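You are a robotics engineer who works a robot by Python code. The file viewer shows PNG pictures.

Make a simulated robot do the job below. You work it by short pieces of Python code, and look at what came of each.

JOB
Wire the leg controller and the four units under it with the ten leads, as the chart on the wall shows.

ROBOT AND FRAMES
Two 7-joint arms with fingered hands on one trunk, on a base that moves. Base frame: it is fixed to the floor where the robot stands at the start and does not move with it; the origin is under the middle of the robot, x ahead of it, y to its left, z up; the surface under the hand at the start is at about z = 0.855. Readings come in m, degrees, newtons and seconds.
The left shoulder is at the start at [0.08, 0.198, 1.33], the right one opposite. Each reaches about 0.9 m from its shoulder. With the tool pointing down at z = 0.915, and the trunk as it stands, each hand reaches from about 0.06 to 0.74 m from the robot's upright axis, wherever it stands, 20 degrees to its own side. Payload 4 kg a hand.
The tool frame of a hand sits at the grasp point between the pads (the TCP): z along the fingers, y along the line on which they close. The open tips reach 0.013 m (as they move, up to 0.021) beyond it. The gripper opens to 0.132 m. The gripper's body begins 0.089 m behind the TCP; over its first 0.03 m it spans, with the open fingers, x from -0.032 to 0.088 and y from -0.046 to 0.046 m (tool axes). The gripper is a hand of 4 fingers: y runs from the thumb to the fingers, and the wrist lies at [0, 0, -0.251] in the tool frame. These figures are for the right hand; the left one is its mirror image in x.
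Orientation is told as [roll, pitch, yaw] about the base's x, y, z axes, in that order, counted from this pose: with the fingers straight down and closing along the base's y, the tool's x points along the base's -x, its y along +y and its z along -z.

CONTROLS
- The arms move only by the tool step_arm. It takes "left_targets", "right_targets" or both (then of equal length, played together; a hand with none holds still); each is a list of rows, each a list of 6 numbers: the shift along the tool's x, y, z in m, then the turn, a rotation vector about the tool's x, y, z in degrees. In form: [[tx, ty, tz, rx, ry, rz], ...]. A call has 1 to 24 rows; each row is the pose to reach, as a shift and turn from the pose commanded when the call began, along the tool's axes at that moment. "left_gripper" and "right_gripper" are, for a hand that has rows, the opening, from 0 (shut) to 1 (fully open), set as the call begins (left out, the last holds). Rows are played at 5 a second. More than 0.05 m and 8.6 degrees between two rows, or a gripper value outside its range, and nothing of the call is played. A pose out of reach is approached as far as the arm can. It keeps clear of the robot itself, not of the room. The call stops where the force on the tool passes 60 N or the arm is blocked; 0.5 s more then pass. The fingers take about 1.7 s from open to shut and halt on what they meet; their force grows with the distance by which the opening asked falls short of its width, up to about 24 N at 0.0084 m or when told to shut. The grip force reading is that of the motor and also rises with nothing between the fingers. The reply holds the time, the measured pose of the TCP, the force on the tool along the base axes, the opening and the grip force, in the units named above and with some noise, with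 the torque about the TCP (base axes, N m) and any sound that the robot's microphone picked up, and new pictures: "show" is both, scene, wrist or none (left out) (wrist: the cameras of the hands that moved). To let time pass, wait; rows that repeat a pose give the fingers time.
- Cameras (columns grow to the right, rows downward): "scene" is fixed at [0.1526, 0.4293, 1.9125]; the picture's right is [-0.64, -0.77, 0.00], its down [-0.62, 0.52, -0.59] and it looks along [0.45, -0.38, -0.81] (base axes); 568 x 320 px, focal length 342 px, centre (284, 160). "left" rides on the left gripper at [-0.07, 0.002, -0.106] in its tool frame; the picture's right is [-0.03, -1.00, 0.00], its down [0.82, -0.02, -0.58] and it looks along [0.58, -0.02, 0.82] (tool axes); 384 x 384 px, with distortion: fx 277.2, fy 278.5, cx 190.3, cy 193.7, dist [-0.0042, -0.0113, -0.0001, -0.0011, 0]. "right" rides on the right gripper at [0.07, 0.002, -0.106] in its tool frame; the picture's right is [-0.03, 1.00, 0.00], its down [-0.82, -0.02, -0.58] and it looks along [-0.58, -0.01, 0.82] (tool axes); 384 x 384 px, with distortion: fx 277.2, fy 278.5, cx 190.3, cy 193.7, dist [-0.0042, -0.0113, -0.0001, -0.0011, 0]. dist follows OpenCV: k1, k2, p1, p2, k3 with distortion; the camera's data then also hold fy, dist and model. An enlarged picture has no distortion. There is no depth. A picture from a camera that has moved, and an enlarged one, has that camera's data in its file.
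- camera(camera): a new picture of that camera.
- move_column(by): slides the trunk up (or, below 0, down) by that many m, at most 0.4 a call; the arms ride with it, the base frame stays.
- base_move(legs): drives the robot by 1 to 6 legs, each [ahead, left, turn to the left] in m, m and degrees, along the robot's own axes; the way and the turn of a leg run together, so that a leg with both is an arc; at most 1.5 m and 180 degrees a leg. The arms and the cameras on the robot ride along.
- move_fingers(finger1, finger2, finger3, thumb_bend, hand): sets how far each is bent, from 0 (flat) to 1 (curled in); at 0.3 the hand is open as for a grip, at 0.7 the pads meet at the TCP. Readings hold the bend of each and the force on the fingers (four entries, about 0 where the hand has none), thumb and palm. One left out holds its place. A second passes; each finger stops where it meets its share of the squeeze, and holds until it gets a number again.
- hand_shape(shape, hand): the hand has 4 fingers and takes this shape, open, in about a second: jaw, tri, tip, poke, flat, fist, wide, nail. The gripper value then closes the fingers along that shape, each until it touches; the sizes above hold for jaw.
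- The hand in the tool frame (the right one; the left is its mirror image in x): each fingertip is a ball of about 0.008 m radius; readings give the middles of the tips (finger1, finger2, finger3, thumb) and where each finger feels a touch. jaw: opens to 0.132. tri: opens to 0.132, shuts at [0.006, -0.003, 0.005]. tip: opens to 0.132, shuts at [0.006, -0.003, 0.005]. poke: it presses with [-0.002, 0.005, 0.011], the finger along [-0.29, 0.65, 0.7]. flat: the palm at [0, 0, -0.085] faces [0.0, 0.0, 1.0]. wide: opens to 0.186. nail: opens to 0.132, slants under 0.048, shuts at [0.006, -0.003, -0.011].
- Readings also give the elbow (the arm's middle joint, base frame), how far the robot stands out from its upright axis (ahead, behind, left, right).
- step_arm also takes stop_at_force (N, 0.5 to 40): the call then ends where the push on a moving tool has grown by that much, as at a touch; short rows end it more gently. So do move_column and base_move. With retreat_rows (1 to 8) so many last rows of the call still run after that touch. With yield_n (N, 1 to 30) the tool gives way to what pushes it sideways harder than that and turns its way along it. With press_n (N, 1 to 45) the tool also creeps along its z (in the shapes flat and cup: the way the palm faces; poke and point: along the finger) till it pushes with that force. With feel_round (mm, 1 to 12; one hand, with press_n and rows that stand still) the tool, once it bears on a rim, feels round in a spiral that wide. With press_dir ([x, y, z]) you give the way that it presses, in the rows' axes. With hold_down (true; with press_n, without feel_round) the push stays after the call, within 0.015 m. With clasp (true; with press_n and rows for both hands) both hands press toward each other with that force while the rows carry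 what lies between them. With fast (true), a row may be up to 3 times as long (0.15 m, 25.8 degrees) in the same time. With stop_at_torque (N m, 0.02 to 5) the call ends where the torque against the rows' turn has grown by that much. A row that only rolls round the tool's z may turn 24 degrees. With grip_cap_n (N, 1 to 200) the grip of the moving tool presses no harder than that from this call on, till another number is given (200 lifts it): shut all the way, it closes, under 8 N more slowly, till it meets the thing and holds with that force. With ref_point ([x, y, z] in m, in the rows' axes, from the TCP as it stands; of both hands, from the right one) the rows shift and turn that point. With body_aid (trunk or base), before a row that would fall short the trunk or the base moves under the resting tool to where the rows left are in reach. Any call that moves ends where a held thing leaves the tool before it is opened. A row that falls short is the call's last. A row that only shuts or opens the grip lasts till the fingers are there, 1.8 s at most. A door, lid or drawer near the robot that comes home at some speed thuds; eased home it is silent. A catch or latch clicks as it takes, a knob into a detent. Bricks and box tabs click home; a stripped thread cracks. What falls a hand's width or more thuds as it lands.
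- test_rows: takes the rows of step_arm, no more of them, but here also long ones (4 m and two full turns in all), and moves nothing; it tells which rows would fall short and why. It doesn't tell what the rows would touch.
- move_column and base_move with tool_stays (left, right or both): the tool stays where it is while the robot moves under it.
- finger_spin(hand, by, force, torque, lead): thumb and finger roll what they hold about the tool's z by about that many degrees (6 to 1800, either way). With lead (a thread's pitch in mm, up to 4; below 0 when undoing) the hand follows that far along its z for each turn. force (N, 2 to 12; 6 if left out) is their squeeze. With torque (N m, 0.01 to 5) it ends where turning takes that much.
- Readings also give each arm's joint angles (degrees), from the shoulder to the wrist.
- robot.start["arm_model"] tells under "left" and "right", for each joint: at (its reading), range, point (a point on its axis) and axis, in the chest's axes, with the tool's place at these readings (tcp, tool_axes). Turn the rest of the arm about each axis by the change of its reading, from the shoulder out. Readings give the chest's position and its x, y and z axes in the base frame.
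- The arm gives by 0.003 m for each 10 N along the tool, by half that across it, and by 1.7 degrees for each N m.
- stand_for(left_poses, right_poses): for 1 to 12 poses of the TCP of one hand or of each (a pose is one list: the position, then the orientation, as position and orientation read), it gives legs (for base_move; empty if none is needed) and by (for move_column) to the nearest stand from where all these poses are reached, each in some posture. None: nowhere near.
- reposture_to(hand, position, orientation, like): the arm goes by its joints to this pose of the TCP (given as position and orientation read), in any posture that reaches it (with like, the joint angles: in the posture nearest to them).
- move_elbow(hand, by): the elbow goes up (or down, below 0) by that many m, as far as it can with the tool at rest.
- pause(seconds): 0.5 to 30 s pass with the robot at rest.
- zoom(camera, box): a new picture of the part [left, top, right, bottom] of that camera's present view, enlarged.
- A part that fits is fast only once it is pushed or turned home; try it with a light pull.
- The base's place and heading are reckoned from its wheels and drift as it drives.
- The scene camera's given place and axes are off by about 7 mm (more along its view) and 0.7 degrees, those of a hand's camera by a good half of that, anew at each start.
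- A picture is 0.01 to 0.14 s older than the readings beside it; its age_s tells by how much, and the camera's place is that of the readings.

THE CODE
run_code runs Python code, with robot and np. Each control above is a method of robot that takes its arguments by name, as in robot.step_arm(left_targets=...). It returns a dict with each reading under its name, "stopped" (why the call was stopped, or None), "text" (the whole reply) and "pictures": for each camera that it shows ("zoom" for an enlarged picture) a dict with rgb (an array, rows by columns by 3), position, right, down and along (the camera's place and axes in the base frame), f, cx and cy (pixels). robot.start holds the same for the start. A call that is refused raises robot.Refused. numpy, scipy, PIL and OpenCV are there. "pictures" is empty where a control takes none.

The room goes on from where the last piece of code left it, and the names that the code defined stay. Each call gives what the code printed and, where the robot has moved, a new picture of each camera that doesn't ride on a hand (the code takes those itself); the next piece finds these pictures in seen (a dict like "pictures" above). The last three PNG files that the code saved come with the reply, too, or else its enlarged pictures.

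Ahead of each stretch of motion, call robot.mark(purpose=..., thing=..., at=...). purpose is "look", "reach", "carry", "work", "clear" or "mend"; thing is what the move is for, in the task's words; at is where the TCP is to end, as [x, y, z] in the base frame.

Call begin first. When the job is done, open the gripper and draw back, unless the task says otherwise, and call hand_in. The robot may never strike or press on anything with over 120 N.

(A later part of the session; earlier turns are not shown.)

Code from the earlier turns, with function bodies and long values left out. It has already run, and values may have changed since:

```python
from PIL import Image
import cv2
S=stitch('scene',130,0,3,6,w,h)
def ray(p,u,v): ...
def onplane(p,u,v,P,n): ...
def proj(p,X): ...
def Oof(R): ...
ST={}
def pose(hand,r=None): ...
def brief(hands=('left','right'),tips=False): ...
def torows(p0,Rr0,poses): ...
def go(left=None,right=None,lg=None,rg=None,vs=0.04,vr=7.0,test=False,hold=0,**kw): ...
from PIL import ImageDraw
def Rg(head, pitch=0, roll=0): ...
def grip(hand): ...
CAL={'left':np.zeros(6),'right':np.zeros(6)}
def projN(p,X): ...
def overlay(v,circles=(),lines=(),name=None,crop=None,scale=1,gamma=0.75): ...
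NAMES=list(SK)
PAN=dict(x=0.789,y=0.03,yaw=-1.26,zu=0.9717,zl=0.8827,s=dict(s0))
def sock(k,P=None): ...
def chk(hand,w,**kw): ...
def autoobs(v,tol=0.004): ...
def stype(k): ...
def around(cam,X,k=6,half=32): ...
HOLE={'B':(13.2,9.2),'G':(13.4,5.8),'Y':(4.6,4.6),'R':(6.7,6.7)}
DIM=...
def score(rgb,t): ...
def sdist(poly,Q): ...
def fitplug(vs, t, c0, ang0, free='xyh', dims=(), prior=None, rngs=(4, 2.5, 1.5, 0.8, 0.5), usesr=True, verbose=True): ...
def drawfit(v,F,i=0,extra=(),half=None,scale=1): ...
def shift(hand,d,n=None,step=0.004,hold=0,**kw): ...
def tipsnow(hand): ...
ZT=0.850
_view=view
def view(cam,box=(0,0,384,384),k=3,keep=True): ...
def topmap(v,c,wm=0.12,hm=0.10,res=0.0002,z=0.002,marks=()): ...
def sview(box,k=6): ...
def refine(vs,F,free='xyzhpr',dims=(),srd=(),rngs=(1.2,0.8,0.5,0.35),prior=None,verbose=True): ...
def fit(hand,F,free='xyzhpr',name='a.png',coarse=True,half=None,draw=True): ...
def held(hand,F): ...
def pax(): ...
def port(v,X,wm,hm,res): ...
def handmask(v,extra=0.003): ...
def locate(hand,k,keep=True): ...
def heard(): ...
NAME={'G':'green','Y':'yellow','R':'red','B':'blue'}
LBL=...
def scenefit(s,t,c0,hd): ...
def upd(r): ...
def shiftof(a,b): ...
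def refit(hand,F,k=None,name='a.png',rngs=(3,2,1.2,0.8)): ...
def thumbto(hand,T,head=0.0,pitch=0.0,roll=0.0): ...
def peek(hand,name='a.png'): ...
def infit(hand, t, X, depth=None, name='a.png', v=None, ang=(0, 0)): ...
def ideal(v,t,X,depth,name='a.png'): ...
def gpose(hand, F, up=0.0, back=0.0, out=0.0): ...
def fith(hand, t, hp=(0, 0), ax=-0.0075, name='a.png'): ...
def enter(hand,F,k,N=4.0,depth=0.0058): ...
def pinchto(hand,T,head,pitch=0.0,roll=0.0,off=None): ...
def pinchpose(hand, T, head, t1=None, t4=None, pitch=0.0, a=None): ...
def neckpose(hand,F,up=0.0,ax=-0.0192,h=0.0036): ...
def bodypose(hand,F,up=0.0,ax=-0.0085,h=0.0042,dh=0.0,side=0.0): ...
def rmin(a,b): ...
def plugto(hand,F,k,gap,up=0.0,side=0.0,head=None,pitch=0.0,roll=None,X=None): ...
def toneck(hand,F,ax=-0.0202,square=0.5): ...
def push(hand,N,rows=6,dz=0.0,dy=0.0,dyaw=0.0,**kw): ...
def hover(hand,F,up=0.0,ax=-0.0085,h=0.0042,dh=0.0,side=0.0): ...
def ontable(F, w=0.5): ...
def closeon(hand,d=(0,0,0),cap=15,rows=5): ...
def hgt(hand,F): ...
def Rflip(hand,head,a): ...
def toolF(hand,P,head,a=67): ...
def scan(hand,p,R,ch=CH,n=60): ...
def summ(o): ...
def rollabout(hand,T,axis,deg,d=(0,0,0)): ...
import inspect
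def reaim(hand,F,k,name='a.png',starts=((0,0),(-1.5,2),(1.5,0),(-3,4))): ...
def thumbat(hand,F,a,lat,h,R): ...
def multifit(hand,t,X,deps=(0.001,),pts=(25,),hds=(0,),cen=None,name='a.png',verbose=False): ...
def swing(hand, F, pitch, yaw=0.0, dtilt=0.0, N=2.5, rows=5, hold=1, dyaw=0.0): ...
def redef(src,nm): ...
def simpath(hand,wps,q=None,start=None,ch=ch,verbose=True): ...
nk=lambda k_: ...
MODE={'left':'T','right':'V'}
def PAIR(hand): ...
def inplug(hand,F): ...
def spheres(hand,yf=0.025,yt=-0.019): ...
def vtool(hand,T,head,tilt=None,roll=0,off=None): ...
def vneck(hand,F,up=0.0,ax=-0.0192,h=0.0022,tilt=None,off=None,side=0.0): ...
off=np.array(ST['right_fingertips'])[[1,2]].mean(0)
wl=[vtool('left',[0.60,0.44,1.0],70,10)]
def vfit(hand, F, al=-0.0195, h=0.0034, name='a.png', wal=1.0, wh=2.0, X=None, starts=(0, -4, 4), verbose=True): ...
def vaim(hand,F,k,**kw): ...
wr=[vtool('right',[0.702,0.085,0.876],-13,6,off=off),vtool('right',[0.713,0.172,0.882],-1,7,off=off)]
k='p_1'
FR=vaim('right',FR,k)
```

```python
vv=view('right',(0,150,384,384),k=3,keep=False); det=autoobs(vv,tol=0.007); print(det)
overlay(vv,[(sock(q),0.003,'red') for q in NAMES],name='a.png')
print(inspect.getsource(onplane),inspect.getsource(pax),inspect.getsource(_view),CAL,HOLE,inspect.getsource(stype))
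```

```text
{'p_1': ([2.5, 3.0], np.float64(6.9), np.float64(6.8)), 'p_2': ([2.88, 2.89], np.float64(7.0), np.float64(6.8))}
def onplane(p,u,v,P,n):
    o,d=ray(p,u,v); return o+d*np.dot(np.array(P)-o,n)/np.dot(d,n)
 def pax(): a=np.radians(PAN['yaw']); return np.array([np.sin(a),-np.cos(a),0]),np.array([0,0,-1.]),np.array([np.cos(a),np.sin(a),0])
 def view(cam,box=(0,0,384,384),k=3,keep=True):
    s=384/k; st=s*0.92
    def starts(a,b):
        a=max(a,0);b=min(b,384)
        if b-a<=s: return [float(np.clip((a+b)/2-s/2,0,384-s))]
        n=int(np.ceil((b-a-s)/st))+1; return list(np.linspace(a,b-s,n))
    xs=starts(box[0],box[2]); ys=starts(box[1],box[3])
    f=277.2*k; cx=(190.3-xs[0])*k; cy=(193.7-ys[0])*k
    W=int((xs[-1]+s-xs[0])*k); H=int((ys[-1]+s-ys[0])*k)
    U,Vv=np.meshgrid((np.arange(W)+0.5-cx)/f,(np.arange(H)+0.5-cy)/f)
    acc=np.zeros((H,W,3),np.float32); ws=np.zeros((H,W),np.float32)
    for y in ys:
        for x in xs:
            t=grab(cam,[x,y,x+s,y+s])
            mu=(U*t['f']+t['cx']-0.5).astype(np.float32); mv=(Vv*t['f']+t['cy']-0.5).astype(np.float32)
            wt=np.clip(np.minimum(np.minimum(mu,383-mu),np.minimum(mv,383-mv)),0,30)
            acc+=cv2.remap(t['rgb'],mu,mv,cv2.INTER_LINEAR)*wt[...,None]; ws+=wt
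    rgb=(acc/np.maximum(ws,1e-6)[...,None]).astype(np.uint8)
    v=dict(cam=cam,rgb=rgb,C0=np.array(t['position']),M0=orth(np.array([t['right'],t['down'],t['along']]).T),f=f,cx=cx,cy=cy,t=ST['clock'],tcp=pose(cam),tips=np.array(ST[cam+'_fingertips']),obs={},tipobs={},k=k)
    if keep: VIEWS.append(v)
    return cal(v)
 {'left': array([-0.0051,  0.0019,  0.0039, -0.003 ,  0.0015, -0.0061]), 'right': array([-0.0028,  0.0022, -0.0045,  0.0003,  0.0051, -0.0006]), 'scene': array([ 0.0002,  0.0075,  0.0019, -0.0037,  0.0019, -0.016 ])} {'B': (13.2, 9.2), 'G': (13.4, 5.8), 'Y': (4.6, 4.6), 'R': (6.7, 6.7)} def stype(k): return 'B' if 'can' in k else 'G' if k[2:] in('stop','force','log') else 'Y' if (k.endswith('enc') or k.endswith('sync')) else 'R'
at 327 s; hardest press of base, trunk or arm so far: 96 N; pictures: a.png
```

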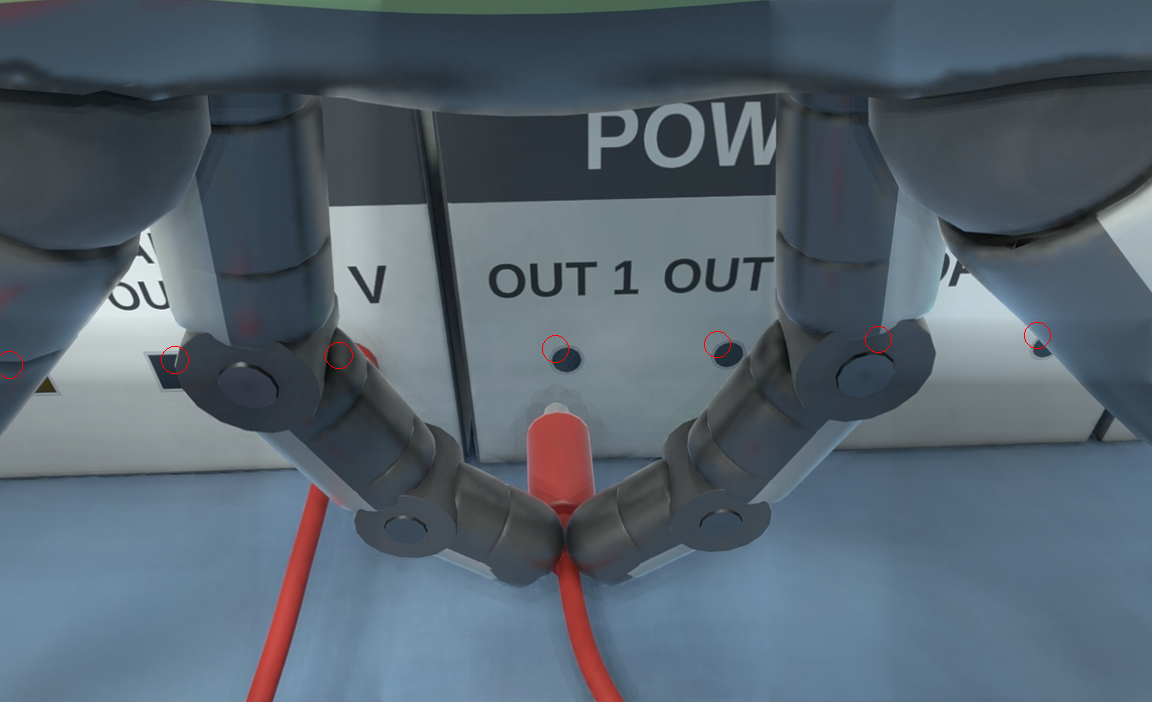

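```python
def panelmatch(v,k,wm=0.26,hm=0.085,res=0.0003,show=None,up=0.018):
    X=sock(k); Xc=X+[0,0,up]; ex,ey,nn=pax()
    A_=port(S,Xc,wm,hm,res).astype(np.float32); B_=port(v,Xc,wm,hm,res).astype(np.float32)
    a=v['rgb'].astype(np.float32); sat=(a.max(2)-a.min(2))/(a.max(2)+10)
    hm_=handmask(v,extra=0.004); rows=(np.arange(a.shape[0])-v['cy'])/v['k']+193.7; hm_[rows>342]=1
    bad=np.maximum(hm_,cv2.dilate((sat>0.40).astype(np.uint8),np.ones((21,21),np.uint8))); bad[a.max(2)==0]=1
    M=port(dict(v,rgb=((1-bad)*255).astype(np.uint8)),Xc,wm,hm,res)>250
    H_,W_=M.shape; zz=Xc[2]-(np.arange(H_)-H_/2)*res; yy=Xc[1]-(np.arange(W_)-W_/2)*res
    M&=(zz>ZT+0.009)[:,None]&(zz<1.022)[:,None]&((yy>-0.275)&(yy<0.349))[None]
    def hp(I,M,s1):
        g=np.log(I.mean(2)+15); Mf=M.astype(np.float32); bl=lambda s:cv2.GaussianBlur(g*Mf,(0,0),s)/(cv2.GaussianBlur(Mf,(0,0),s)+1e-3)
        return (bl(s1)-bl(9))*Mf
    Ah=hp(A_,np.ones_like(M),0.8); Bh=hp(B_,M,1.7); Me=cv2.erode(M.astype(np.uint8),np.ones((7,7),np.uint8))>0
    jj,ii=np.nonzero(Me); sel=np.abs(Bh[jj,ii])>0.0; jj,ii=jj[::2],ii[::2]; b=Bh[jj,ii]; u=(ii+0.5-W_/2); w=(jj+0.5-H_/2)-up/res   # px from the mapped socket
    from scipy.ndimage import map_coordinates
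    from scipy.optimize import minimize
    def cc(p):
        s=1+p[2]/100; th=np.radians(p[3]); uu=(u-p[0]/1000/res)/s; ww=(w-p[1]/1000/res)/s
        uu,ww=uu*np.cos(th)+ww*np.sin(th),-uu*np.sin(th)+ww*np.cos(th)
        aa=map_coordinates(Ah,[ww+up/res+H_/2-0.5,uu+W_/2-0.5],order=1); return -(aa@b)/np.sqrt((aa@aa)*(b@b)+1e-9)
    g=[(cc([x,y,0.5,0]),x,y) for x in np.arange(-5,5.1,1) for y in np.arange(-5,5.1,1)]; _,x,y=min(g)
    r=minimize(cc,[x,y,0.5,0],method='Powell',options=dict(xtol=0.01,ftol=1e-5)); p=r.x
    e=onplane(S,*S['obs'][k],X,nn)-X; d=p[:2]/1000+[e@ex,e@ey]
    if show: Image.fromarray(np.vstack([A_,B_*(0.4+0.6*Me[...,None])]).astype(np.uint8)).save(show)
    return d,p[2]/100,p[3],-r.fun,Me.sum()*res*res*1e4
def vlocate(hand,k,show=None,usescale=True):
    v=view(hand,(0,170,384,384),k=3,keep=False); det=autoobs(v,tol=0.007) or {}; ex,ey,nn=pax(); X=sock(k)
    d,s,th,c_,area=panelmatch(v,k,show=show); how='match %s scale %+.2f%% roll %.2f cc %.2f area %.0f'%((d*1000).round(2),s*100,th,c_,area)
    if k in det: d=np.array(det[k][0])/1000; how+=' | seen %s'%(det[k],)
    Xs=X+d[0]*ex+d[1]*ey; C=v['position']; Xt=C+(Xs-C)/(1+s) if usescale else Xs
    print(' ',k,how,'-> off map (x,y,z)',((Xt-X)*1000).round(2)); return Xt,v
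X,v=vlocate('right','p_1',show='a.png')
```

```text
  p_1 match [2.65 3.37] scale +1.12% roll -0.09 cc 0.95 area 52 | seen ([2.49, 2.99], np.float64(6.9), np.float64(6.8)) -> off map (x,y,z) [-1.82 -2.46 -1.78]
at 327 s; hardest press of base, trunk or arm so far: 96 N; pictures: a.png
```

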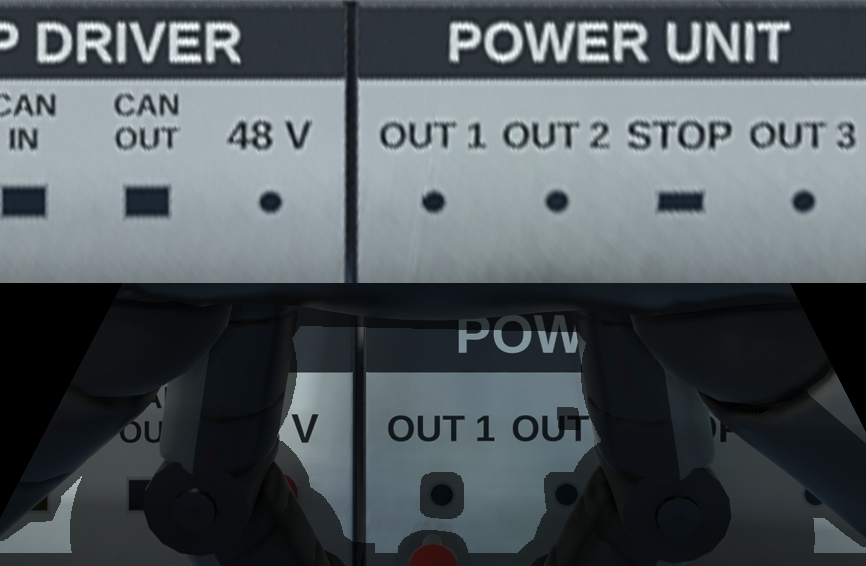

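```python
redef(inspect.getsource(panelmatch).replace("(sat>0.40)","((sat>0.40)&(a.max(2)>70))"),'panelmatch')
def vaim(hand,F,k,**kw):
    X,v=vlocate(hand,k); F=vfit(hand,F,name=None,**kw); d=DIM[F['t']]; F['X']=X; F['k']=k
    F['e']=(F['c']+F['G']@[d['L']/2+d['tl'],0,0]-X)@Rg(PAN['yaw']); print('  tip rel (in,left,up)',(F['e']*1000).round(2)); F['vs']=v
    v2=around(hand,F['c']+F['G']@[0.006,0,0],k=4,half=48); a=drawfit(v2,F,None,scale=2); im=Image.fromarray(a).rotate(180); dr=ImageDraw.Draw(im)
    ex,ey,_=pax(); w_,h_=np.array(HOLE[stype(k)])/2000
    P_=[X+w_*np.cos(t)*ex+h_*np.sin(t)*ey for t in np.linspace(0,2*np.pi,25)] if w_==h_ else [X+a_*w_*ex+b_*h_*ey for a_,b_ in((1,1),(1,-1),(-1,-1),(-1,1),(1,1))]
    dr.line([tuple(q) for q in projN(v2,np.array(P_))*2-0.5],fill='red'); im.rotate(180).save('a.png'); return F
FR=vaim('right',FR,k)
w=[plugto('right',FR,k,0.003,X=FR['X'])]; chk('right',w)
go(right=w,vs=0.008,hold=2); brief(('right',))
FR=vaim('right',FR,k)
```

```text
p_1 match [2.64 3.34] scale +1.08% roll -0.09 cc 0.95 area 56 | seen ([2.5, 2.98], np.float64(6.9), np.float64(6.8)) -> off map (x,y,z) [-1.77 -2.47 -1.81]
  held R hpr [ 0.8 -0.1  0. ] [[115, 0, 10]] px 0.13 pinch in plug [-19.8  -0.5   3.4] dist 16.6 ff [5.9, 5.9]
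  tip rel (in,left,up) [-18.67   2.71   0.71]
right clearance mm {'panel': (23.7, 'box'), 'table': (23.8, 'f2_0')}
t 328.1 stopped: None
  right [0.711  0.1705 0.8848] [-0.1, -6.8, -2.2] F [-0.3, -0.3, 0.1] open 0.188 grip 6.2 ff [0.1, 5.9, 5.9, 0.0, 0.1, 0.0] q [ -31.   39.   32.   23.   30. -107.  -23.]
   ["right joints allow a turn about the tool's z of: [200.0, -150.0]", 'hardest press of base, trunk or arm so far: 96 N', 'stops so far: 1']
  p_1 match [1.45 3.1 ] scale +0.89% roll -0.30 cc 0.94 area 52 -> off map (x,y,z) [-1.31 -1.43 -2.14]
  held R hpr [-0.4 -0.1  0. ] [[111, 2, 8]] px 0.19 pinch in plug [-19.9  -0.5   3.5] dist 16.6 ff [5.9, 5.9]
  tip rel (in,left,up) [-2.73 -0.92  0.08]
at 328 s; hardest press of base, trunk or arm so far: 96 N; pictures: scene, a.png
```

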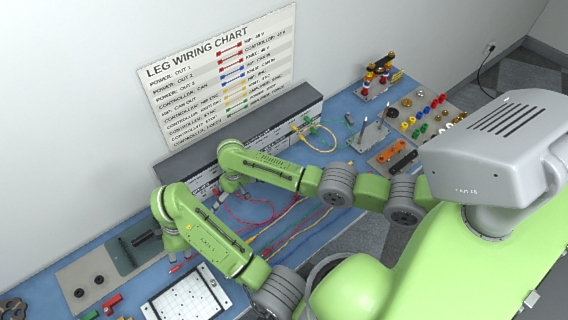

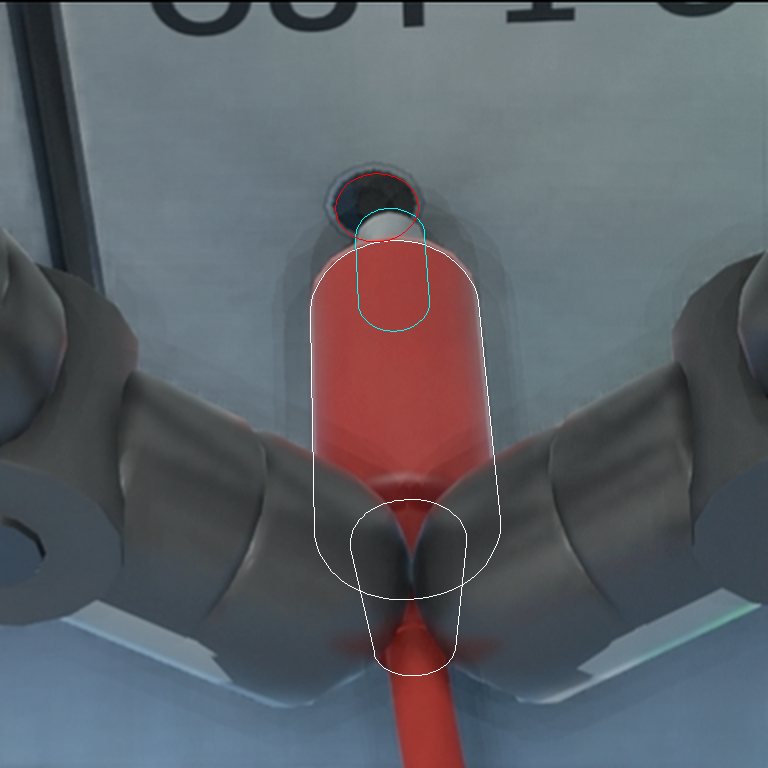

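```python
redef(inspect.getsource(vlocate).replace("    if k in det:","    d=d-np.array([0.00013,0.00035])\n    if k in det:"),'vlocate')
def venter(hand,F,k,N=3.0,depth=0.004,step=0.0018):
    p,R=pose(hand); Gn=Rg(PAN['yaw']); e=F['e']; tot=-e[0]+depth
    n=max(2,int(np.ceil(tot/step))); xs=np.linspace(0.0008,tot,n); rows=[np.r_[R.T@Gn@[x,-e[1],-e[2]],0,0,0].tolist() for x in xs]
    robot.mark(purpose='work',thing=NAME[F['t']]+' plug into '+LBL[k],at=(p+Gn@[-e[0]+DIM[F['t']]['tl'],-e[1],-e[2]]).tolist())
    upd(robot.step_arm(**{hand+'_targets':rows},stop_at_force=N)); print('enter: moved',((pose(hand)[0]-p)*1000).round(1),'F',ST[hand+'_contact_force'],'ff',ST[hand+'_finger forces'],heard(),(ST['stopped'] or '')[:18],'of',len(rows),ST.get(hand+'_touch'))
    return vaim(hand,F,k)
FR['e']=FR['e']+[0,0,-0.0003]
FR=venter('right',FR,k,N=3.0,depth=0.0035)
```

```text
enter: moved [1.8 2.5 0.4] F [0.4, 0.2, -0.2] ff [0.0, 0.0, 0.1, 0.1, 0.0, 0.1] [] stopped in row 4 ( of 4 None
  p_1 match [1.31 3.14] scale +0.88% roll -0.30 cc 0.93 area 54 | seen ([1.14, 2.8], np.float64(6.8), np.float64(6.8)) -> off map (x,y,z) [-1.27 -1.1  -1.85]
  held R hpr [-0.4  3.9  0. ] [[0, 0, 0]] px 0.00 pinch in plug [-19.5   0.    3.4] dist 14.3 ff [0.0, 0.1]
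  tip rel (in,left,up) [-0.89  0.82  4.11]
at 329 s; hardest press of base, trunk or arm so far: 96 N; pictures: scene, a.png
```

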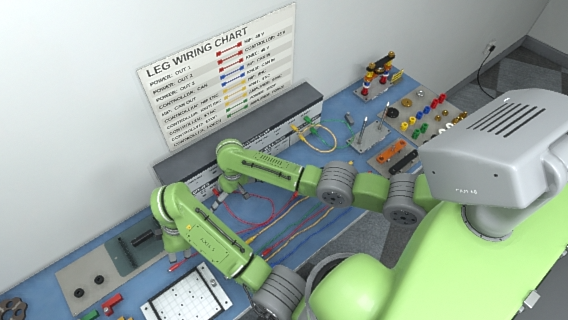

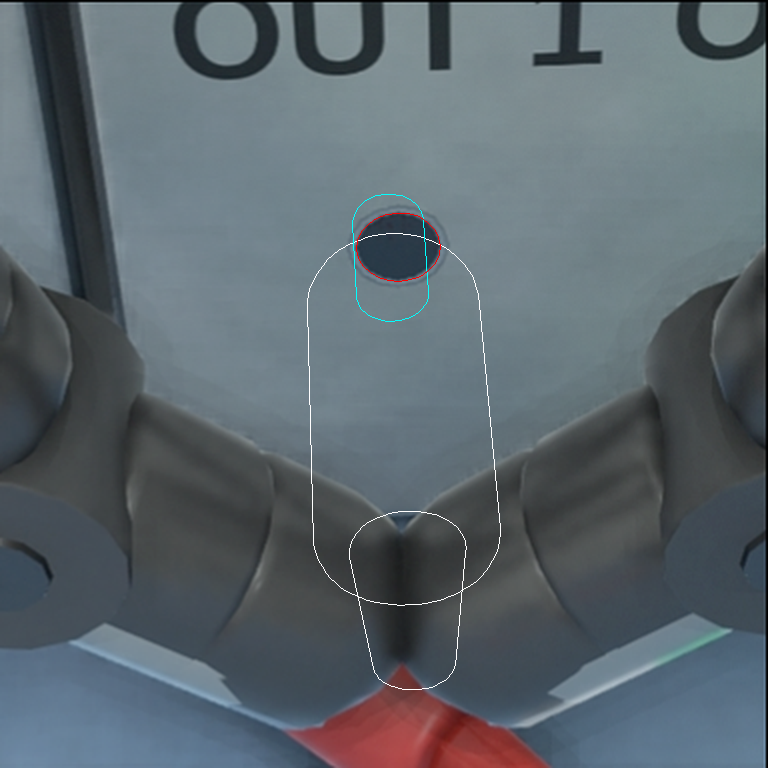

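```python
brief(('right',),tips=True)
vv=view('right',k=3,keep=False); overlay(vv,name='a.png')
s=sview((170,140,312,247),k=4); Image.fromarray(topmap(s,(0.66,0.12),wm=0.45,hm=0.26,res=0.0004)).save('b.png')
```

```text
t 329.2 stopped: stopped in row 4 (right hand): the held thing left the tool; the commanded pose is now the measured one
  right [0.7128 0.173  0.8852] [-0.1, -6.8, -2.2] F [0.4, 0.2, -0.2] open 0.188 grip 0.1 ff [0.0, 0.0, 0.1, 0.1, 0.0, 0.1] q [ -31.   40.   31.   23.   30. -106.  -23.]
    tips [[0.0178, 0.1005, -0.0118], [-0.0183, 0.0071, 0.0043], [-0.0179, -0.0072, 0.004], [0.019, -0.1009, -0.0136]] [0.03, 0.71, 0.71, 0.0]
   ["right joints allow a turn about the tool's z of: [200.0, -150.0]", 'hardest press of base, trunk or arm so far: 96 N', 'stops so far: 1', 'stopped in row 4 (right hand): the held thing left the tool; the commanded pose is now the measured one']
at 329 s; hardest press of base, trunk or arm so far: 96 N; pictures: a.png, b.png
```

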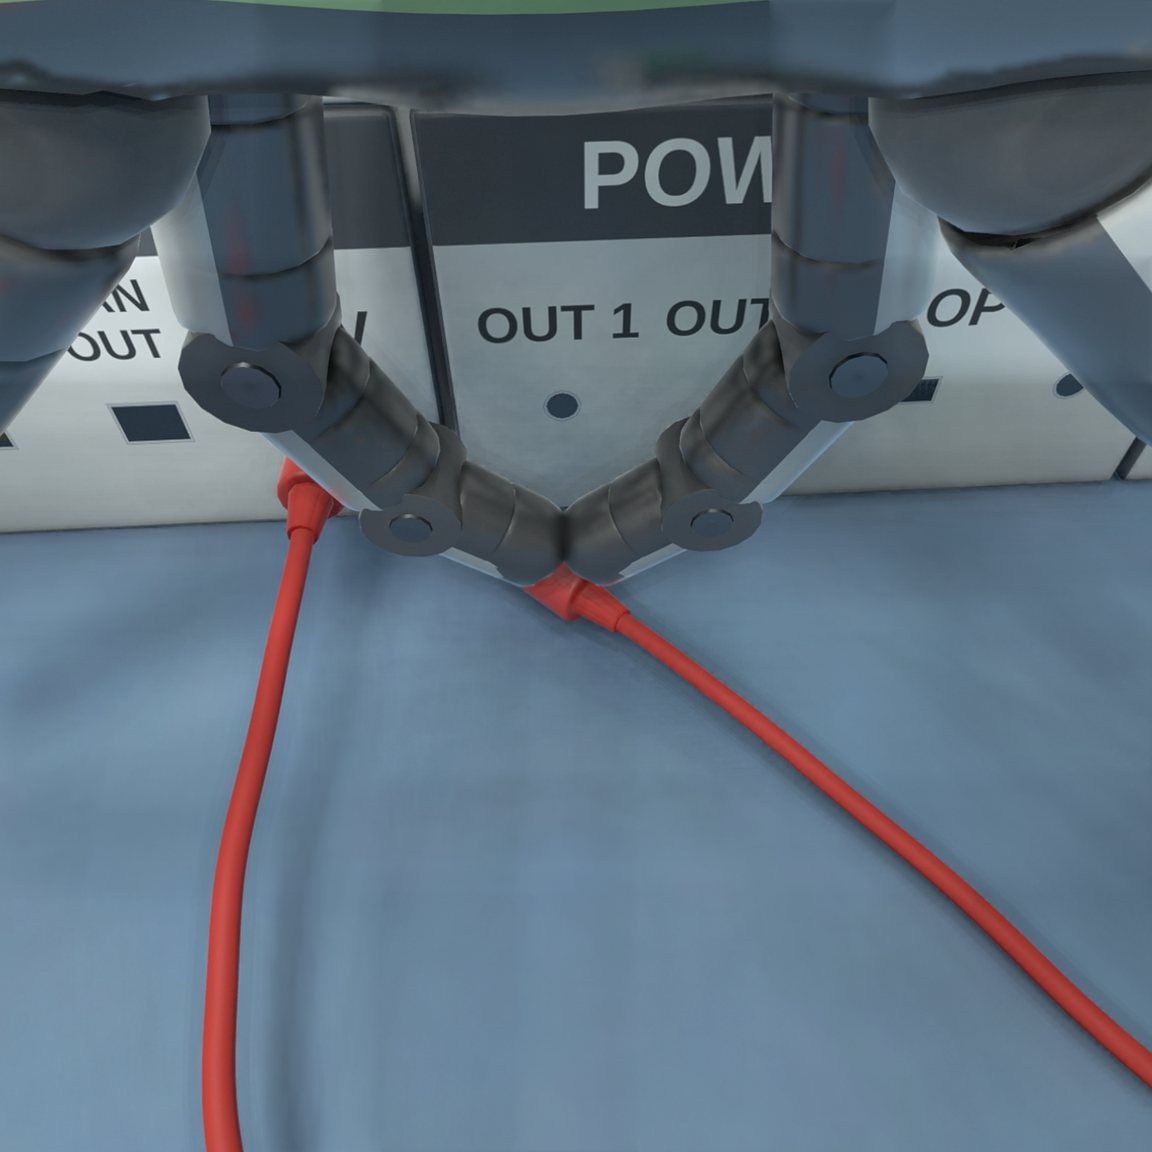

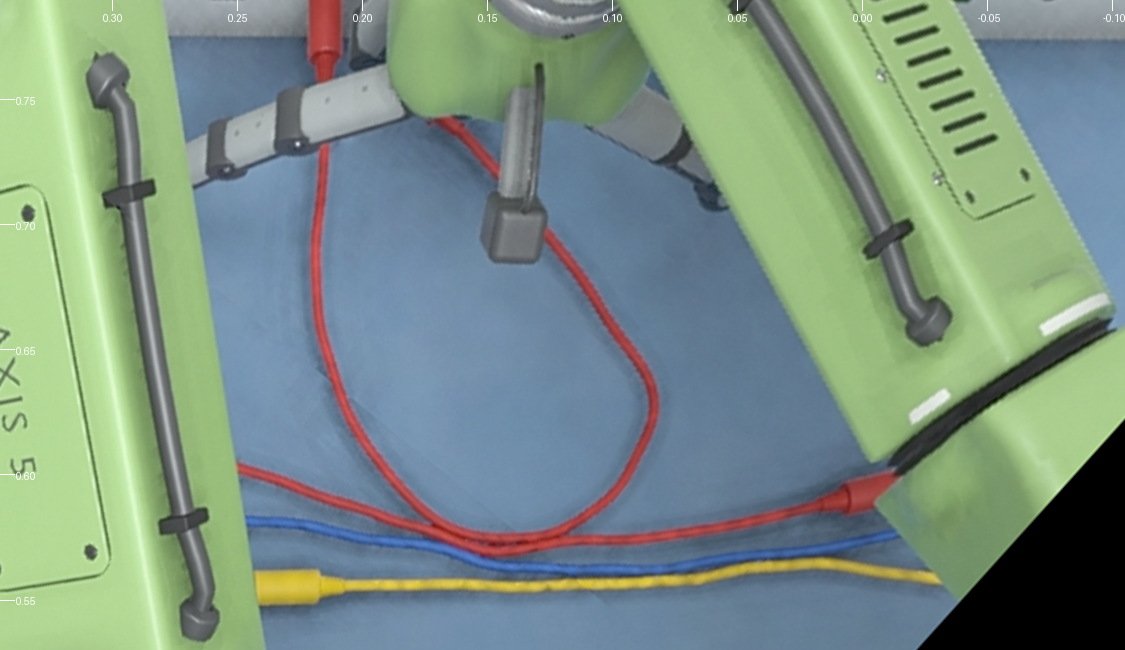

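```python
v=around('right',[0.735,0.168,0.857],k=4,half=48); res=[]
for hd in(35,42,50):
  for c0 in([0.745,0.178],[0.748,0.176],[0.742,0.18],[0.75,0.181]):
    try:
        Fa=fitplug([v],'R',[c0[0],c0[1],0.8555],[hd,0,0],free='xyh',rngs=(5,3,2,1.2),verbose=False); Fa=refine([v],Fa,free='xyh',rngs=(1.5,1.0,0.7,0.5,0.35),verbose=False)
        res.append((np.dot(Fa['n'][0],[1,1,2])/(0.7+Fa['rms']),Fa))
    except Exception as e_: pass
Fa=max(res,key=lambda a:a[0])[1]; print(Fa['c'],Fa['ang'],Fa['n'],Fa['rms']); Fa['v']=v; FR=Fa
Image.fromarray(drawfit(v,Fa,0,scale=2)).save('a.png')
# 3-D course of the left strand from the hand camera and the fixed camera
vv=view('right',k=3,keep=False); s=sview((170,140,312,247),k=4)
def centreline(v,t,P0,P1,n=12,half=0.012):
    out=[]; sc=score(v['rgb'],t); from scipy.ndimage import map_coordinates
    for a in np.linspace(0,1,n):
        P=np.array(P0)*(1-a)+np.array(P1)*a; u=proj(v,P); dvec=proj(v,P+0.01*(np.array(P1)-P0))-u; dvec/=np.linalg.norm(dvec); nrm=np.array([-dvec[1],dvec[0]])
        r=half*v['f']/((P-v['position'])@v['along']); ts=np.arange(-r,r,0.5); q=u+ts[:,None]*nrm; g=map_coordinates(sc,[q[:,1]-0.5,q[:,0]-0.5],order=1)>0.4
        if g.sum()>3: out.append(u+ts[g].mean()*nrm)
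    return np.array(out)
A=centreline(vv,'R',[0.735,0.219,0.878],[0.63,0.212,0.855],n=25); B=centreline(s,'R',[0.72,0.22,0.876],[0.62,0.205,0.854],n=12)
for ub in B:
    o,d_=ray(s,*ub); best=None
    for z in np.arange(0.848,0.89,0.0002):
        P=o+d_*((z-o[2])/d_[2]); e=np.abs(sdist(np.vstack([A,A[::-1]+[1e-3,0]]),proj(vv,P)[None])).min() if False else np.min(np.linalg.norm(np.array([np.interp(np.linspace(0,len(A)-1,400),np.arange(len(A)),A[:,j]) for j in(0,1)]).T-proj(vv,P),axis=1))
        if best is None or e<best[0]: best=(e,P)
    print(best[1].round(4),round(best[0],1))
```

```text
[0.7496 0.1776 0.8555] [44.3923  0.      0.    ] [[40, 49, 20]] 0.12547173237851972
[0.7093 0.2209 0.8762] 0.7
[0.6997 0.2215 0.8744] 0.6
[0.6899 0.2223 0.873 ] 0.4
[0.6803 0.2229 0.8712] 0.3
[0.6709 0.2222 0.8698] 0.4
[0.6618 0.2214 0.8676] 0.1
[0.6526 0.2199 0.8662] 0.6
[0.6448 0.2165 0.8622] 33.3
[0.6401 0.2115 0.8518] 110.8
[0.6322 0.2074 0.848 ] 192.3
[0.6228 0.2032 0.848 ] 295.0
at 329 s; hardest press of base, trunk or arm so far: 96 N; pictures: a.png
```

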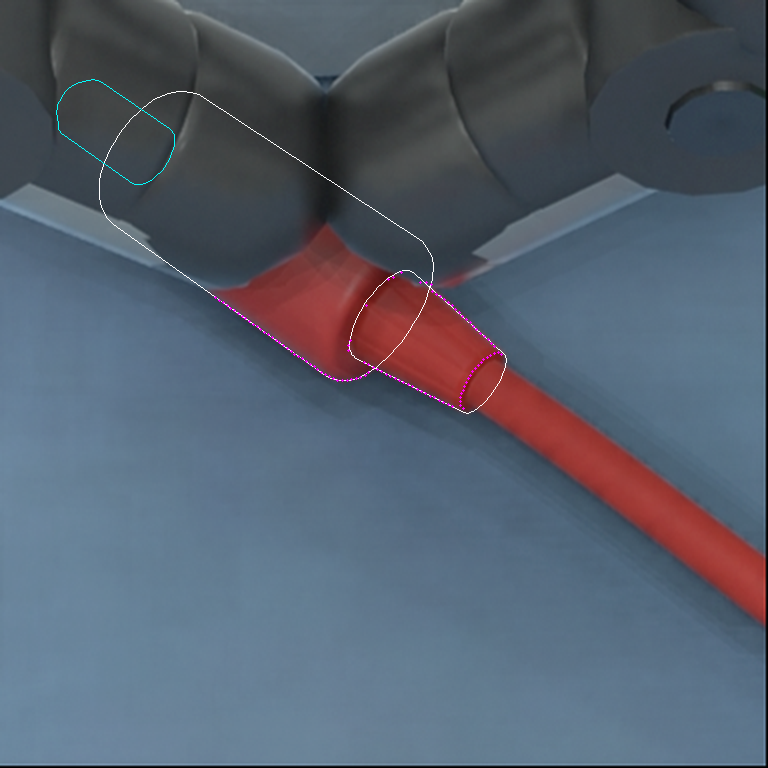

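```python
FL=dict(t='R',c=np.array([0.7485,0.1776,0.8565])+[0.001,0.001,0],ang=np.array([44.,0,0])); FL['G']=Rg(44)
robot.mark(purpose='mend',thing='red plug that slipped before POWER OUT 1',at=[0.72,0.153,0.864])
upd(robot.hand_shape(shape='wide',hand='left')); MODE['left']='V'
upd(robot.move_fingers(finger1=0.16,finger2=0.67,finger3=0.67,hand='left')); print(ST['left_fingertips'],ST['left_bend'])
p,R=pose('right')
wr=[(p+[-0.02,-0.005,0.03],R),vtool('right',[0.58,-0.15,0.97],-70)]
wl=[vtool('left',[0.62,0.40,0.99],60)]
chk('right',wr)
go(right=wr,left=wl,vs=0.035,vr=7); brief(tips=True)
def vneck(hand,F,up=0.0,ax=-0.0192,h=0.0039,tilt=None,off=None,side=0.0,dh=0.0):
    hd=F['ang'][0]; off=np.array(ST[hand+'_fingertips'])[[1,2]].mean(0) if off is None else off
    return vtool(hand,F['c']+Rg(hd,F['ang'][1])@[ax,side,0]+[0,0,h+up],hd+dh,tilt,off=off)
wl=[vtool('left',[0.70,0.18,0.935],38),vneck('left',FL,up=0.02,dh=-10,side=0.0)]
chk('left',wl); go(left=wl,test=True)
```

```text
[[-0.0185, 0.0892, -0.0025], [0.0176, 0.0567, 0.0097], [0.0178, -0.0575, 0.0101], [-0.018, -0.1012, -0.0136]] [0.16, 0.4, 0.39, 0.0]
right clearance mm {'panel': (23.8, 'box'), 'table': (28.9, 'f2_0')}
t 334.4 stopped: None
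  left [0.6099 0.3834 0.993 ] [0.1, 5.9, -119.9] F [-0.1, 0.3, 0.9] open 0.1748 grip 0.1 ff [0.1, 0.0, 0.0, 0.0, 0.1, 0.1] q [  13.  -11.   88.   41.   58. -150.   18.]
    tips [[-0.0185, 0.0892, -0.0025], [0.0179, 0.0133, 0.0053], [0.0174, -0.0135, 0.0058], [-0.018, -0.1012, -0.0136]] [0.16, 0.67, 0.67, 0.0]
  right [ 0.5745 -0.1348  0.9725] [0.1, -5.8, -70.2] F [-0.1, -0.5, -0.6] open 0.188 grip 0.1 ff [0.0, 0.0, 0.1, 0.0, 0.0, 0.1] q [  -3.  -27.   96.   46.   55. -149.   42.]
    tips [[0.0178, 0.1005, -0.0118], [-0.0183, 0.0071, 0.0043], [-0.0179, -0.0072, 0.004], [0.019, -0.1009, -0.0136]] [0.03, 0.71, 0.71, 0.0]
   ["left joints allow a turn about the tool's z of: [200.0, -160.0]", "right joints allow a turn about the tool's z of: [130.0, -220.0]", 'hardest press of base, trunk or arm so far: 96 N', 'stops so far: 1']
left clearance mm {'panel': (3.0, 'f2_1'), 'table': (22.2, 'f3_0')}
8 rows: every row is in reach
left fingertips at the last pose, as now bent (base frame): [[0.755, 0.071, 0.884], [0.743, 0.155, 0.88], [0.728, 0.176, 0.881], [0.648, 0.228, 0.896]]
at 334 s; hardest press of base, trunk or arm so far: 96 N; pictures: scene
```

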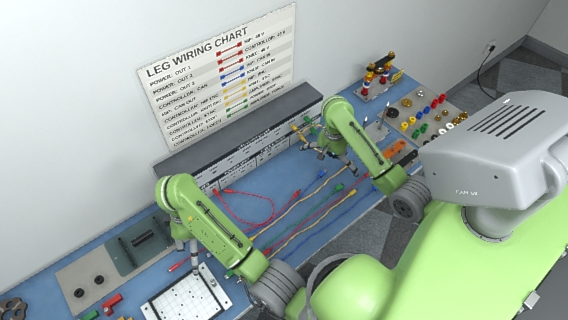

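```python
s=sview((190,170,284,223),k=6); FL=scenefit(s,'R',(0.749,0.178),44)
Image.fromarray(topmap(s,(0.68,0.16),wm=0.22,hm=0.22,res=0.0003)).save('b.png')
wl=[vtool('left',[0.69,0.20,0.94],38),vneck('left',FL,up=0.025,ax=-0.024,dh=-10)]
chk('left',wl); go(left=wl,vs=0.035,hold=1); brief(('left',),tips=True)
FL=fit('left',FL,free='xyzh'); print(hgt('left',FL))
vv=view('left',k=2,keep=False); overlay(vv,[(sock(q),0.003,'red') for q in NAMES],name='c.png')
```

```text
R c [0.7521 0.1789 0.8565] head/pitch/roll [43.9  0.   0. ] {} med px 0.32 [166]
left clearance mm {'panel': (3.9, 'f2_1'), 'table': (27.2, 'f3_0')}
t 337.6 stopped: None
  left [0.7185 0.1529 0.8871] [-0.3, 6.2, -146.3] F [-0.4, 0.5, 0.0] open 0.1748 grip 0.1 ff [0.1, 0.1, 0.1, 0.0, 0.1, 0.1] q [ -14.   20.   47.   35.   37. -121.   -1.]
    tips [[-0.0185, 0.0892, -0.0025], [0.0179, 0.0133, 0.0053], [0.0174, -0.0135, 0.0058], [-0.018, -0.1012, -0.0136]] [0.16, 0.67, 0.67, 0.0]
   ["left joints allow a turn about the tool's z of: [170.0, -180.0]", 'hardest press of base, trunk or arm so far: 96 N', 'stops so far: 1']
R c [0.751  0.1767 0.8555] hpr [44.1  0.   0. ] {} {} med px 0.26 [[155, 68, 19]]
  pinch in plug mm [-57.    8.7  24.7] plug-in-hand hpr [ 14.3  42.8 -10.1] tips [[-24.2, -10.9, 28.2], [-19.8, 15.6, 27.8]]
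h 28.04 along -22.0 dist 26.8
at 338 s; hardest press of base, trunk or arm so far: 96 N; pictures: scene, b.png, a.png, c.png
```

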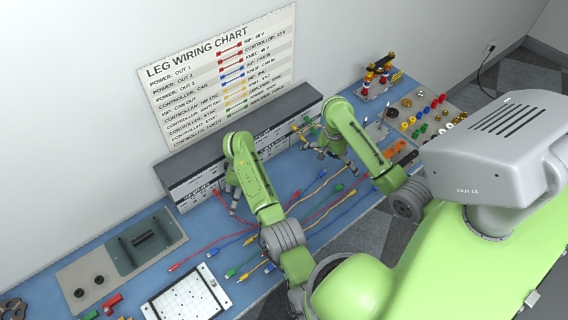

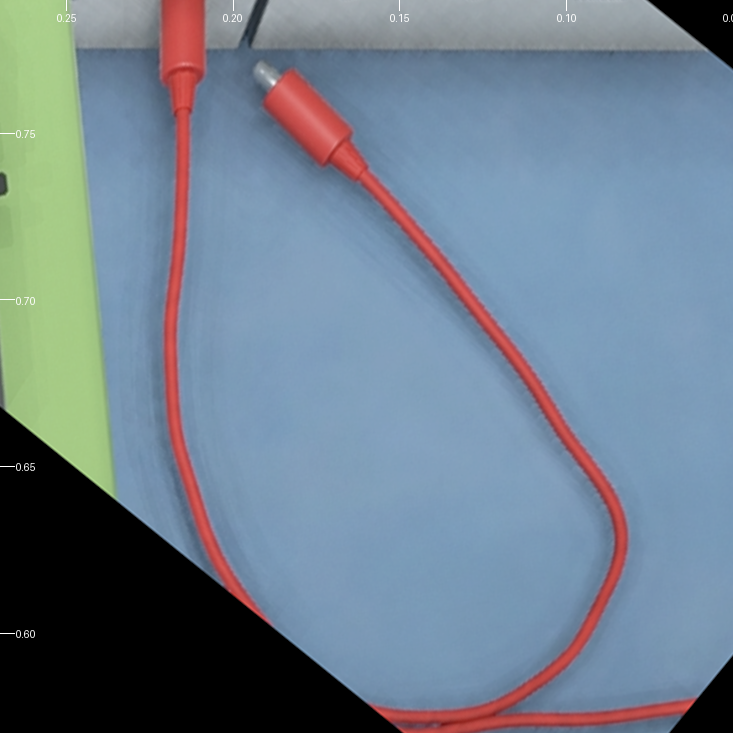

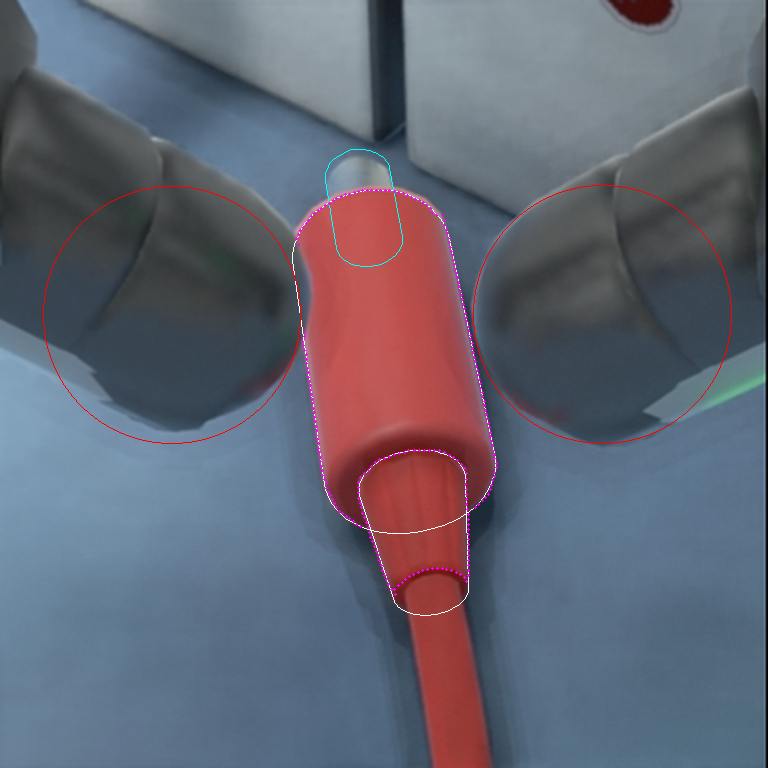

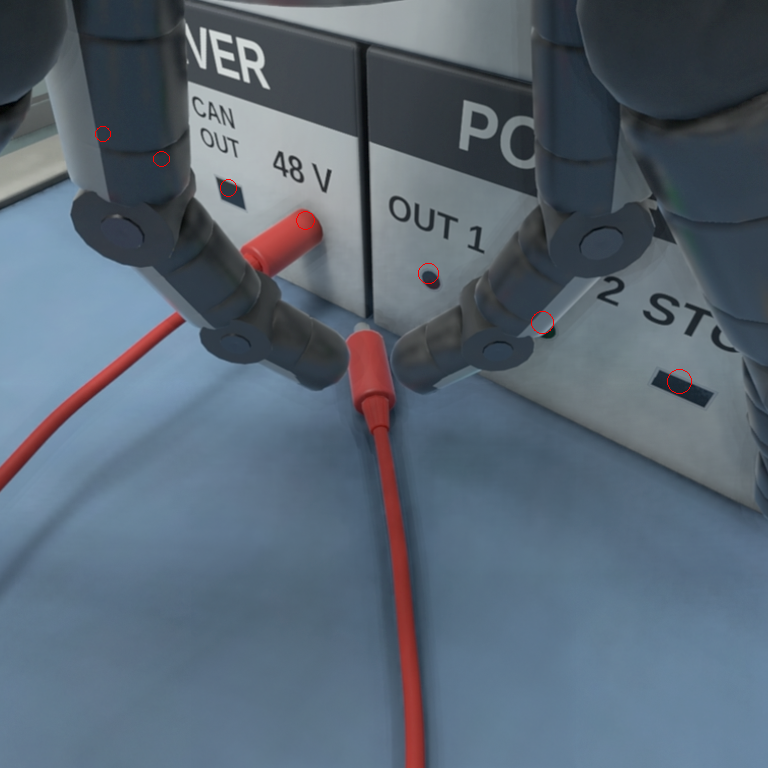

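```python
def vdown(hand,F,ax=-0.0192,dh=0.0,tilt=None,zt=0.0102,N=1.2,side=0.0):
    Fh=dict(F,c=F['c'].copy(),ang=np.array([F['ang'][0],0,0]))
    if 'v' in F: C=F['v']['position']; d=F['c']-C; Fh['c']=0.5*F['c']+0.5*(C+d*((0.8560-C[2])/d[2]))
    Fh['c'][2]=ZT; w=[vneck(hand,Fh,up=0.010,ax=ax,h=zt,dh=dh,tilt=tilt,side=side),vneck(hand,Fh,up=0.0012,ax=ax,h=zt,dh=dh,tilt=tilt,side=side)]
    chk(hand,w); go(**{hand:w},vs=0.01)
    p,R=pose(hand); tg=vneck(hand,Fh,up=0.0,ax=ax,h=zt,dh=dh,tilt=tilt,side=side); row=torows(p,R,[(np.r_[tg[0][:2],p[2]],tg[1])])[0]
    upd(robot.step_arm(**{hand+'_targets':[row]*3},press_n=N,press_dir=[float(a) for a in R.T@[0,0,-1.]]))
    print('  down: tips over table',((tipsnow(hand)[[1,2]][:,2]-ZT)*1000).round(1),'F',ST[hand+'_contact_force'],'touch',ST.get(hand+'_touch'),ST['stopped'])
    return fit(hand,F,free='xyzh',coarse=False)
FL=vdown('left',FL,dh=-9,tilt=7); print(hgt('left',FL))
```

```text
left clearance mm {'panel': (1.4, 'f2_1'), 'table': (3.2, 'f3_0')}
  down: tips over table [12.2 11.6] F [-0.5, -0.1, 0.1] touch None None
R c [0.7528 0.1769 0.8563] hpr [44.3  0.   0. ] {} {} med px 0.26 [[149, 65, 21]]
  pinch in plug mm [-55.9   6.4   1.9] plug-in-hand hpr [12.5 42.5 -8.5] tips [[-22.8, -12.4, 5.8], [-19.0, 14.2, 5.3]]
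h 5.55 along -20.9 dist 26.8
at 340 s; hardest press of base, trunk or arm so far: 96 N; pictures: scene, a.png
```

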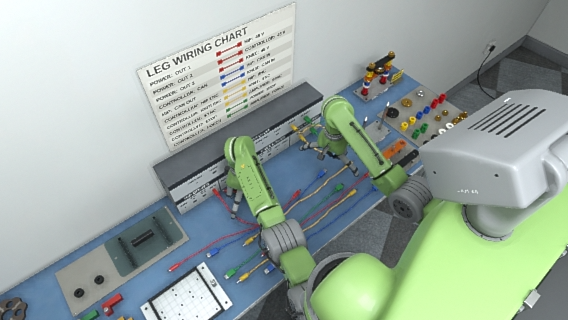

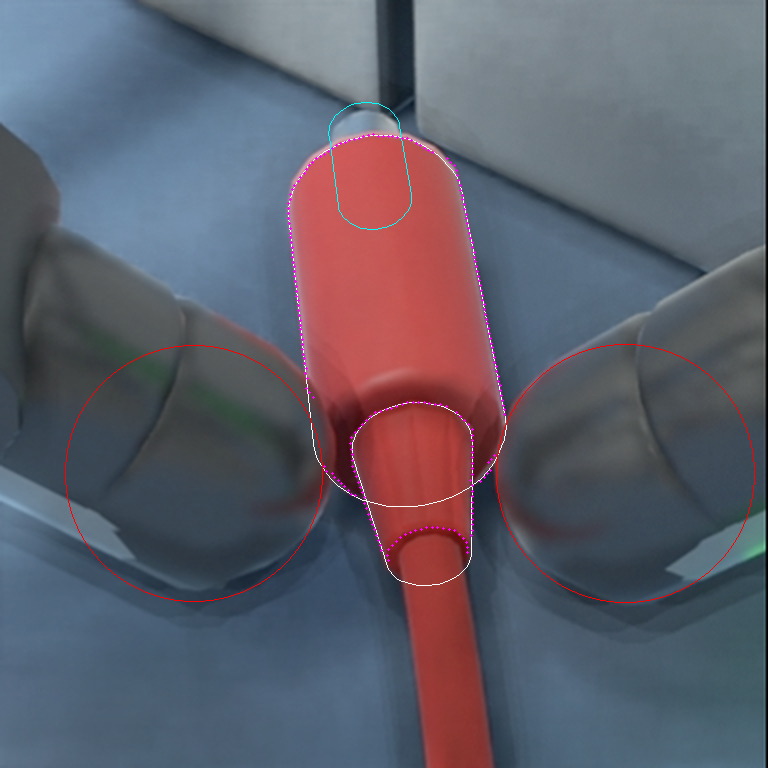

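```python
shift('left',Rg(44)@[0.0008,-0.0009,-0.0018],n=2,hold=1); print(((tipsnow('left')[[1,2]][:,2]-ZT)*1000).round(1),ST['left_contact_force'],ST.get('left_touch'))
if not ST.get('left_touch'):
    shift('left',[0,0,-0.0007],n=1,hold=1); print(((tipsnow('left')[[1,2]][:,2]-ZT)*1000).round(1),ST['left_contact_force'],ST.get('left_touch'))
upd(robot.move_fingers(finger2=0.712,finger3=0.712,hand='left')); brief(('left',),tips=True); print(ST.get('left_touch'))
FL=fit('left',FL,free='xyzhp',coarse=False); print(hgt('left',FL))
```

```text
[10.7  9.4] [-0.2, 0.4, 0.6] [None, None, [0.0139, -0.0127, 0.0145], None]
t 341.8 stopped: None
  left [0.7229 0.1516 0.8639] [0.1, 6.9, -144.9] F [0.8, -0.6, 1.8] open 0.1748 grip 4.9 ff [0.1, 4.4, 6.0, 0.1, 0.1, 0.0] q [ -14.   21.   43.   35.   33. -116.   -3.]
    tips [[-0.0185, 0.0892, -0.0025], [0.0176, 0.0059, 0.0059], [0.0177, -0.0092, 0.0058], [-0.018, -0.1012, -0.0136]] [0.16, 0.71, 0.68, 0.0]
   ['hardest press of base, trunk or arm so far: 96 N', 'stops so far: 1']
[None, [0.0186, 0.0008, 0.0078], [0.0178, -0.0059, 0.0103], None]
R c [0.753  0.1756 0.8572] hpr [38.3  1.4  0. ] {} {} med px 0.17 [[114, 16, 11]]
  pinch in plug mm [-55.8   0.8   0.9] plug-in-hand hpr [ 4.5 44.5 -3. ] tips [[-20.6, -7.1, 3.4], [-19.7, 8.0, 3.5]]
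h 3.48 along -20.1 dist 15.1
at 342 s; hardest press of base, trunk or arm so far: 96 N; pictures: scene, a.png
```

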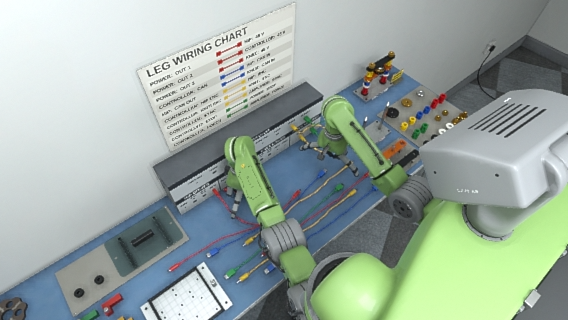

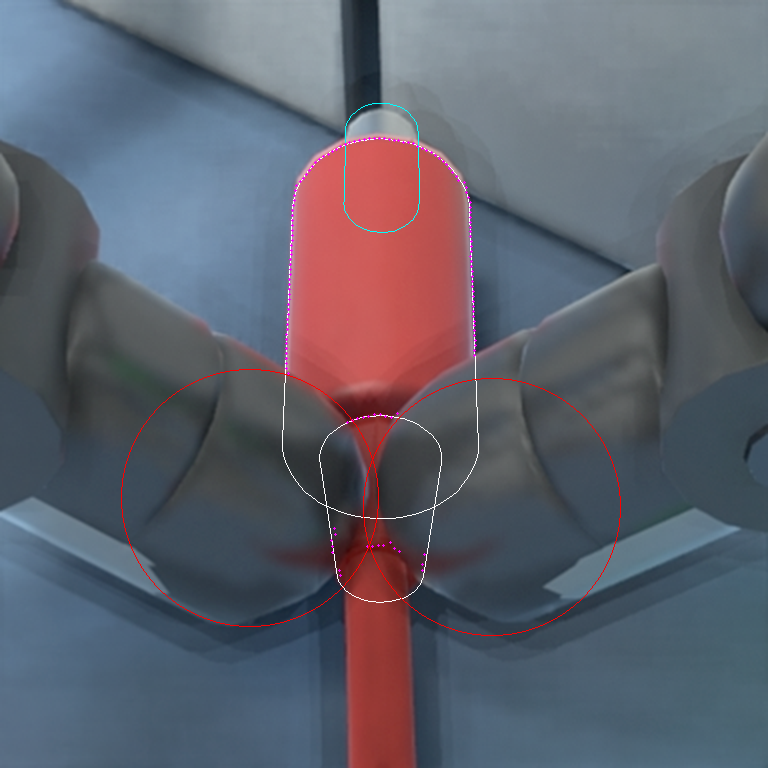

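```python
robot.mark(purpose='carry',thing='red plug onto the strand, to grip it on its axis',at=[0.67,0.225,0.868])
shift('left',[-0.007,0.001,0.007],n=3,hold=1); brief(('left',),tips=True); print(ST.get('left_touch'))
FL=vfit('left',FL)
```

```text
t 343.0 stopped: stopped in row 4 (left hand): the held thing left the tool; the commanded pose is now the measured one
  left [0.7166 0.1538 0.8683] [0.1, 6.8, -145.0] F [-0.1, 1.2, 0.0] open 0.1748 grip 0.0 ff [0.0, 0.0, 0.1, 0.0, 0.0, 0.0] q [ -14.   18.   46.   36.   34. -117.   -2.]
    tips [[-0.0185, 0.0892, -0.0025], [0.0183, 0.0081, 0.0047], [0.0178, -0.0046, 0.0045], [-0.018, -0.1012, -0.0136]] [0.16, 0.7, 0.71, 0.0]
   ["left joints allow a turn about the tool's z of: [170.0, -180.0]", 'hardest press of base, trunk or arm so far: 96 N', 'stops so far: 1', 'stopped in row 4 (left hand): the held thing left the tool; the commanded pose is now the measured one']
None
  held R hpr [43. -7.  0.] [[106, 3, 0]] px 0.23 pinch in plug [-25.5  -0.1   4.8] dist 12.7 ff [0.0, 0.1]
at 343 s; hardest press of base, trunk or arm so far: 96 N; pictures: scene, a.png
```

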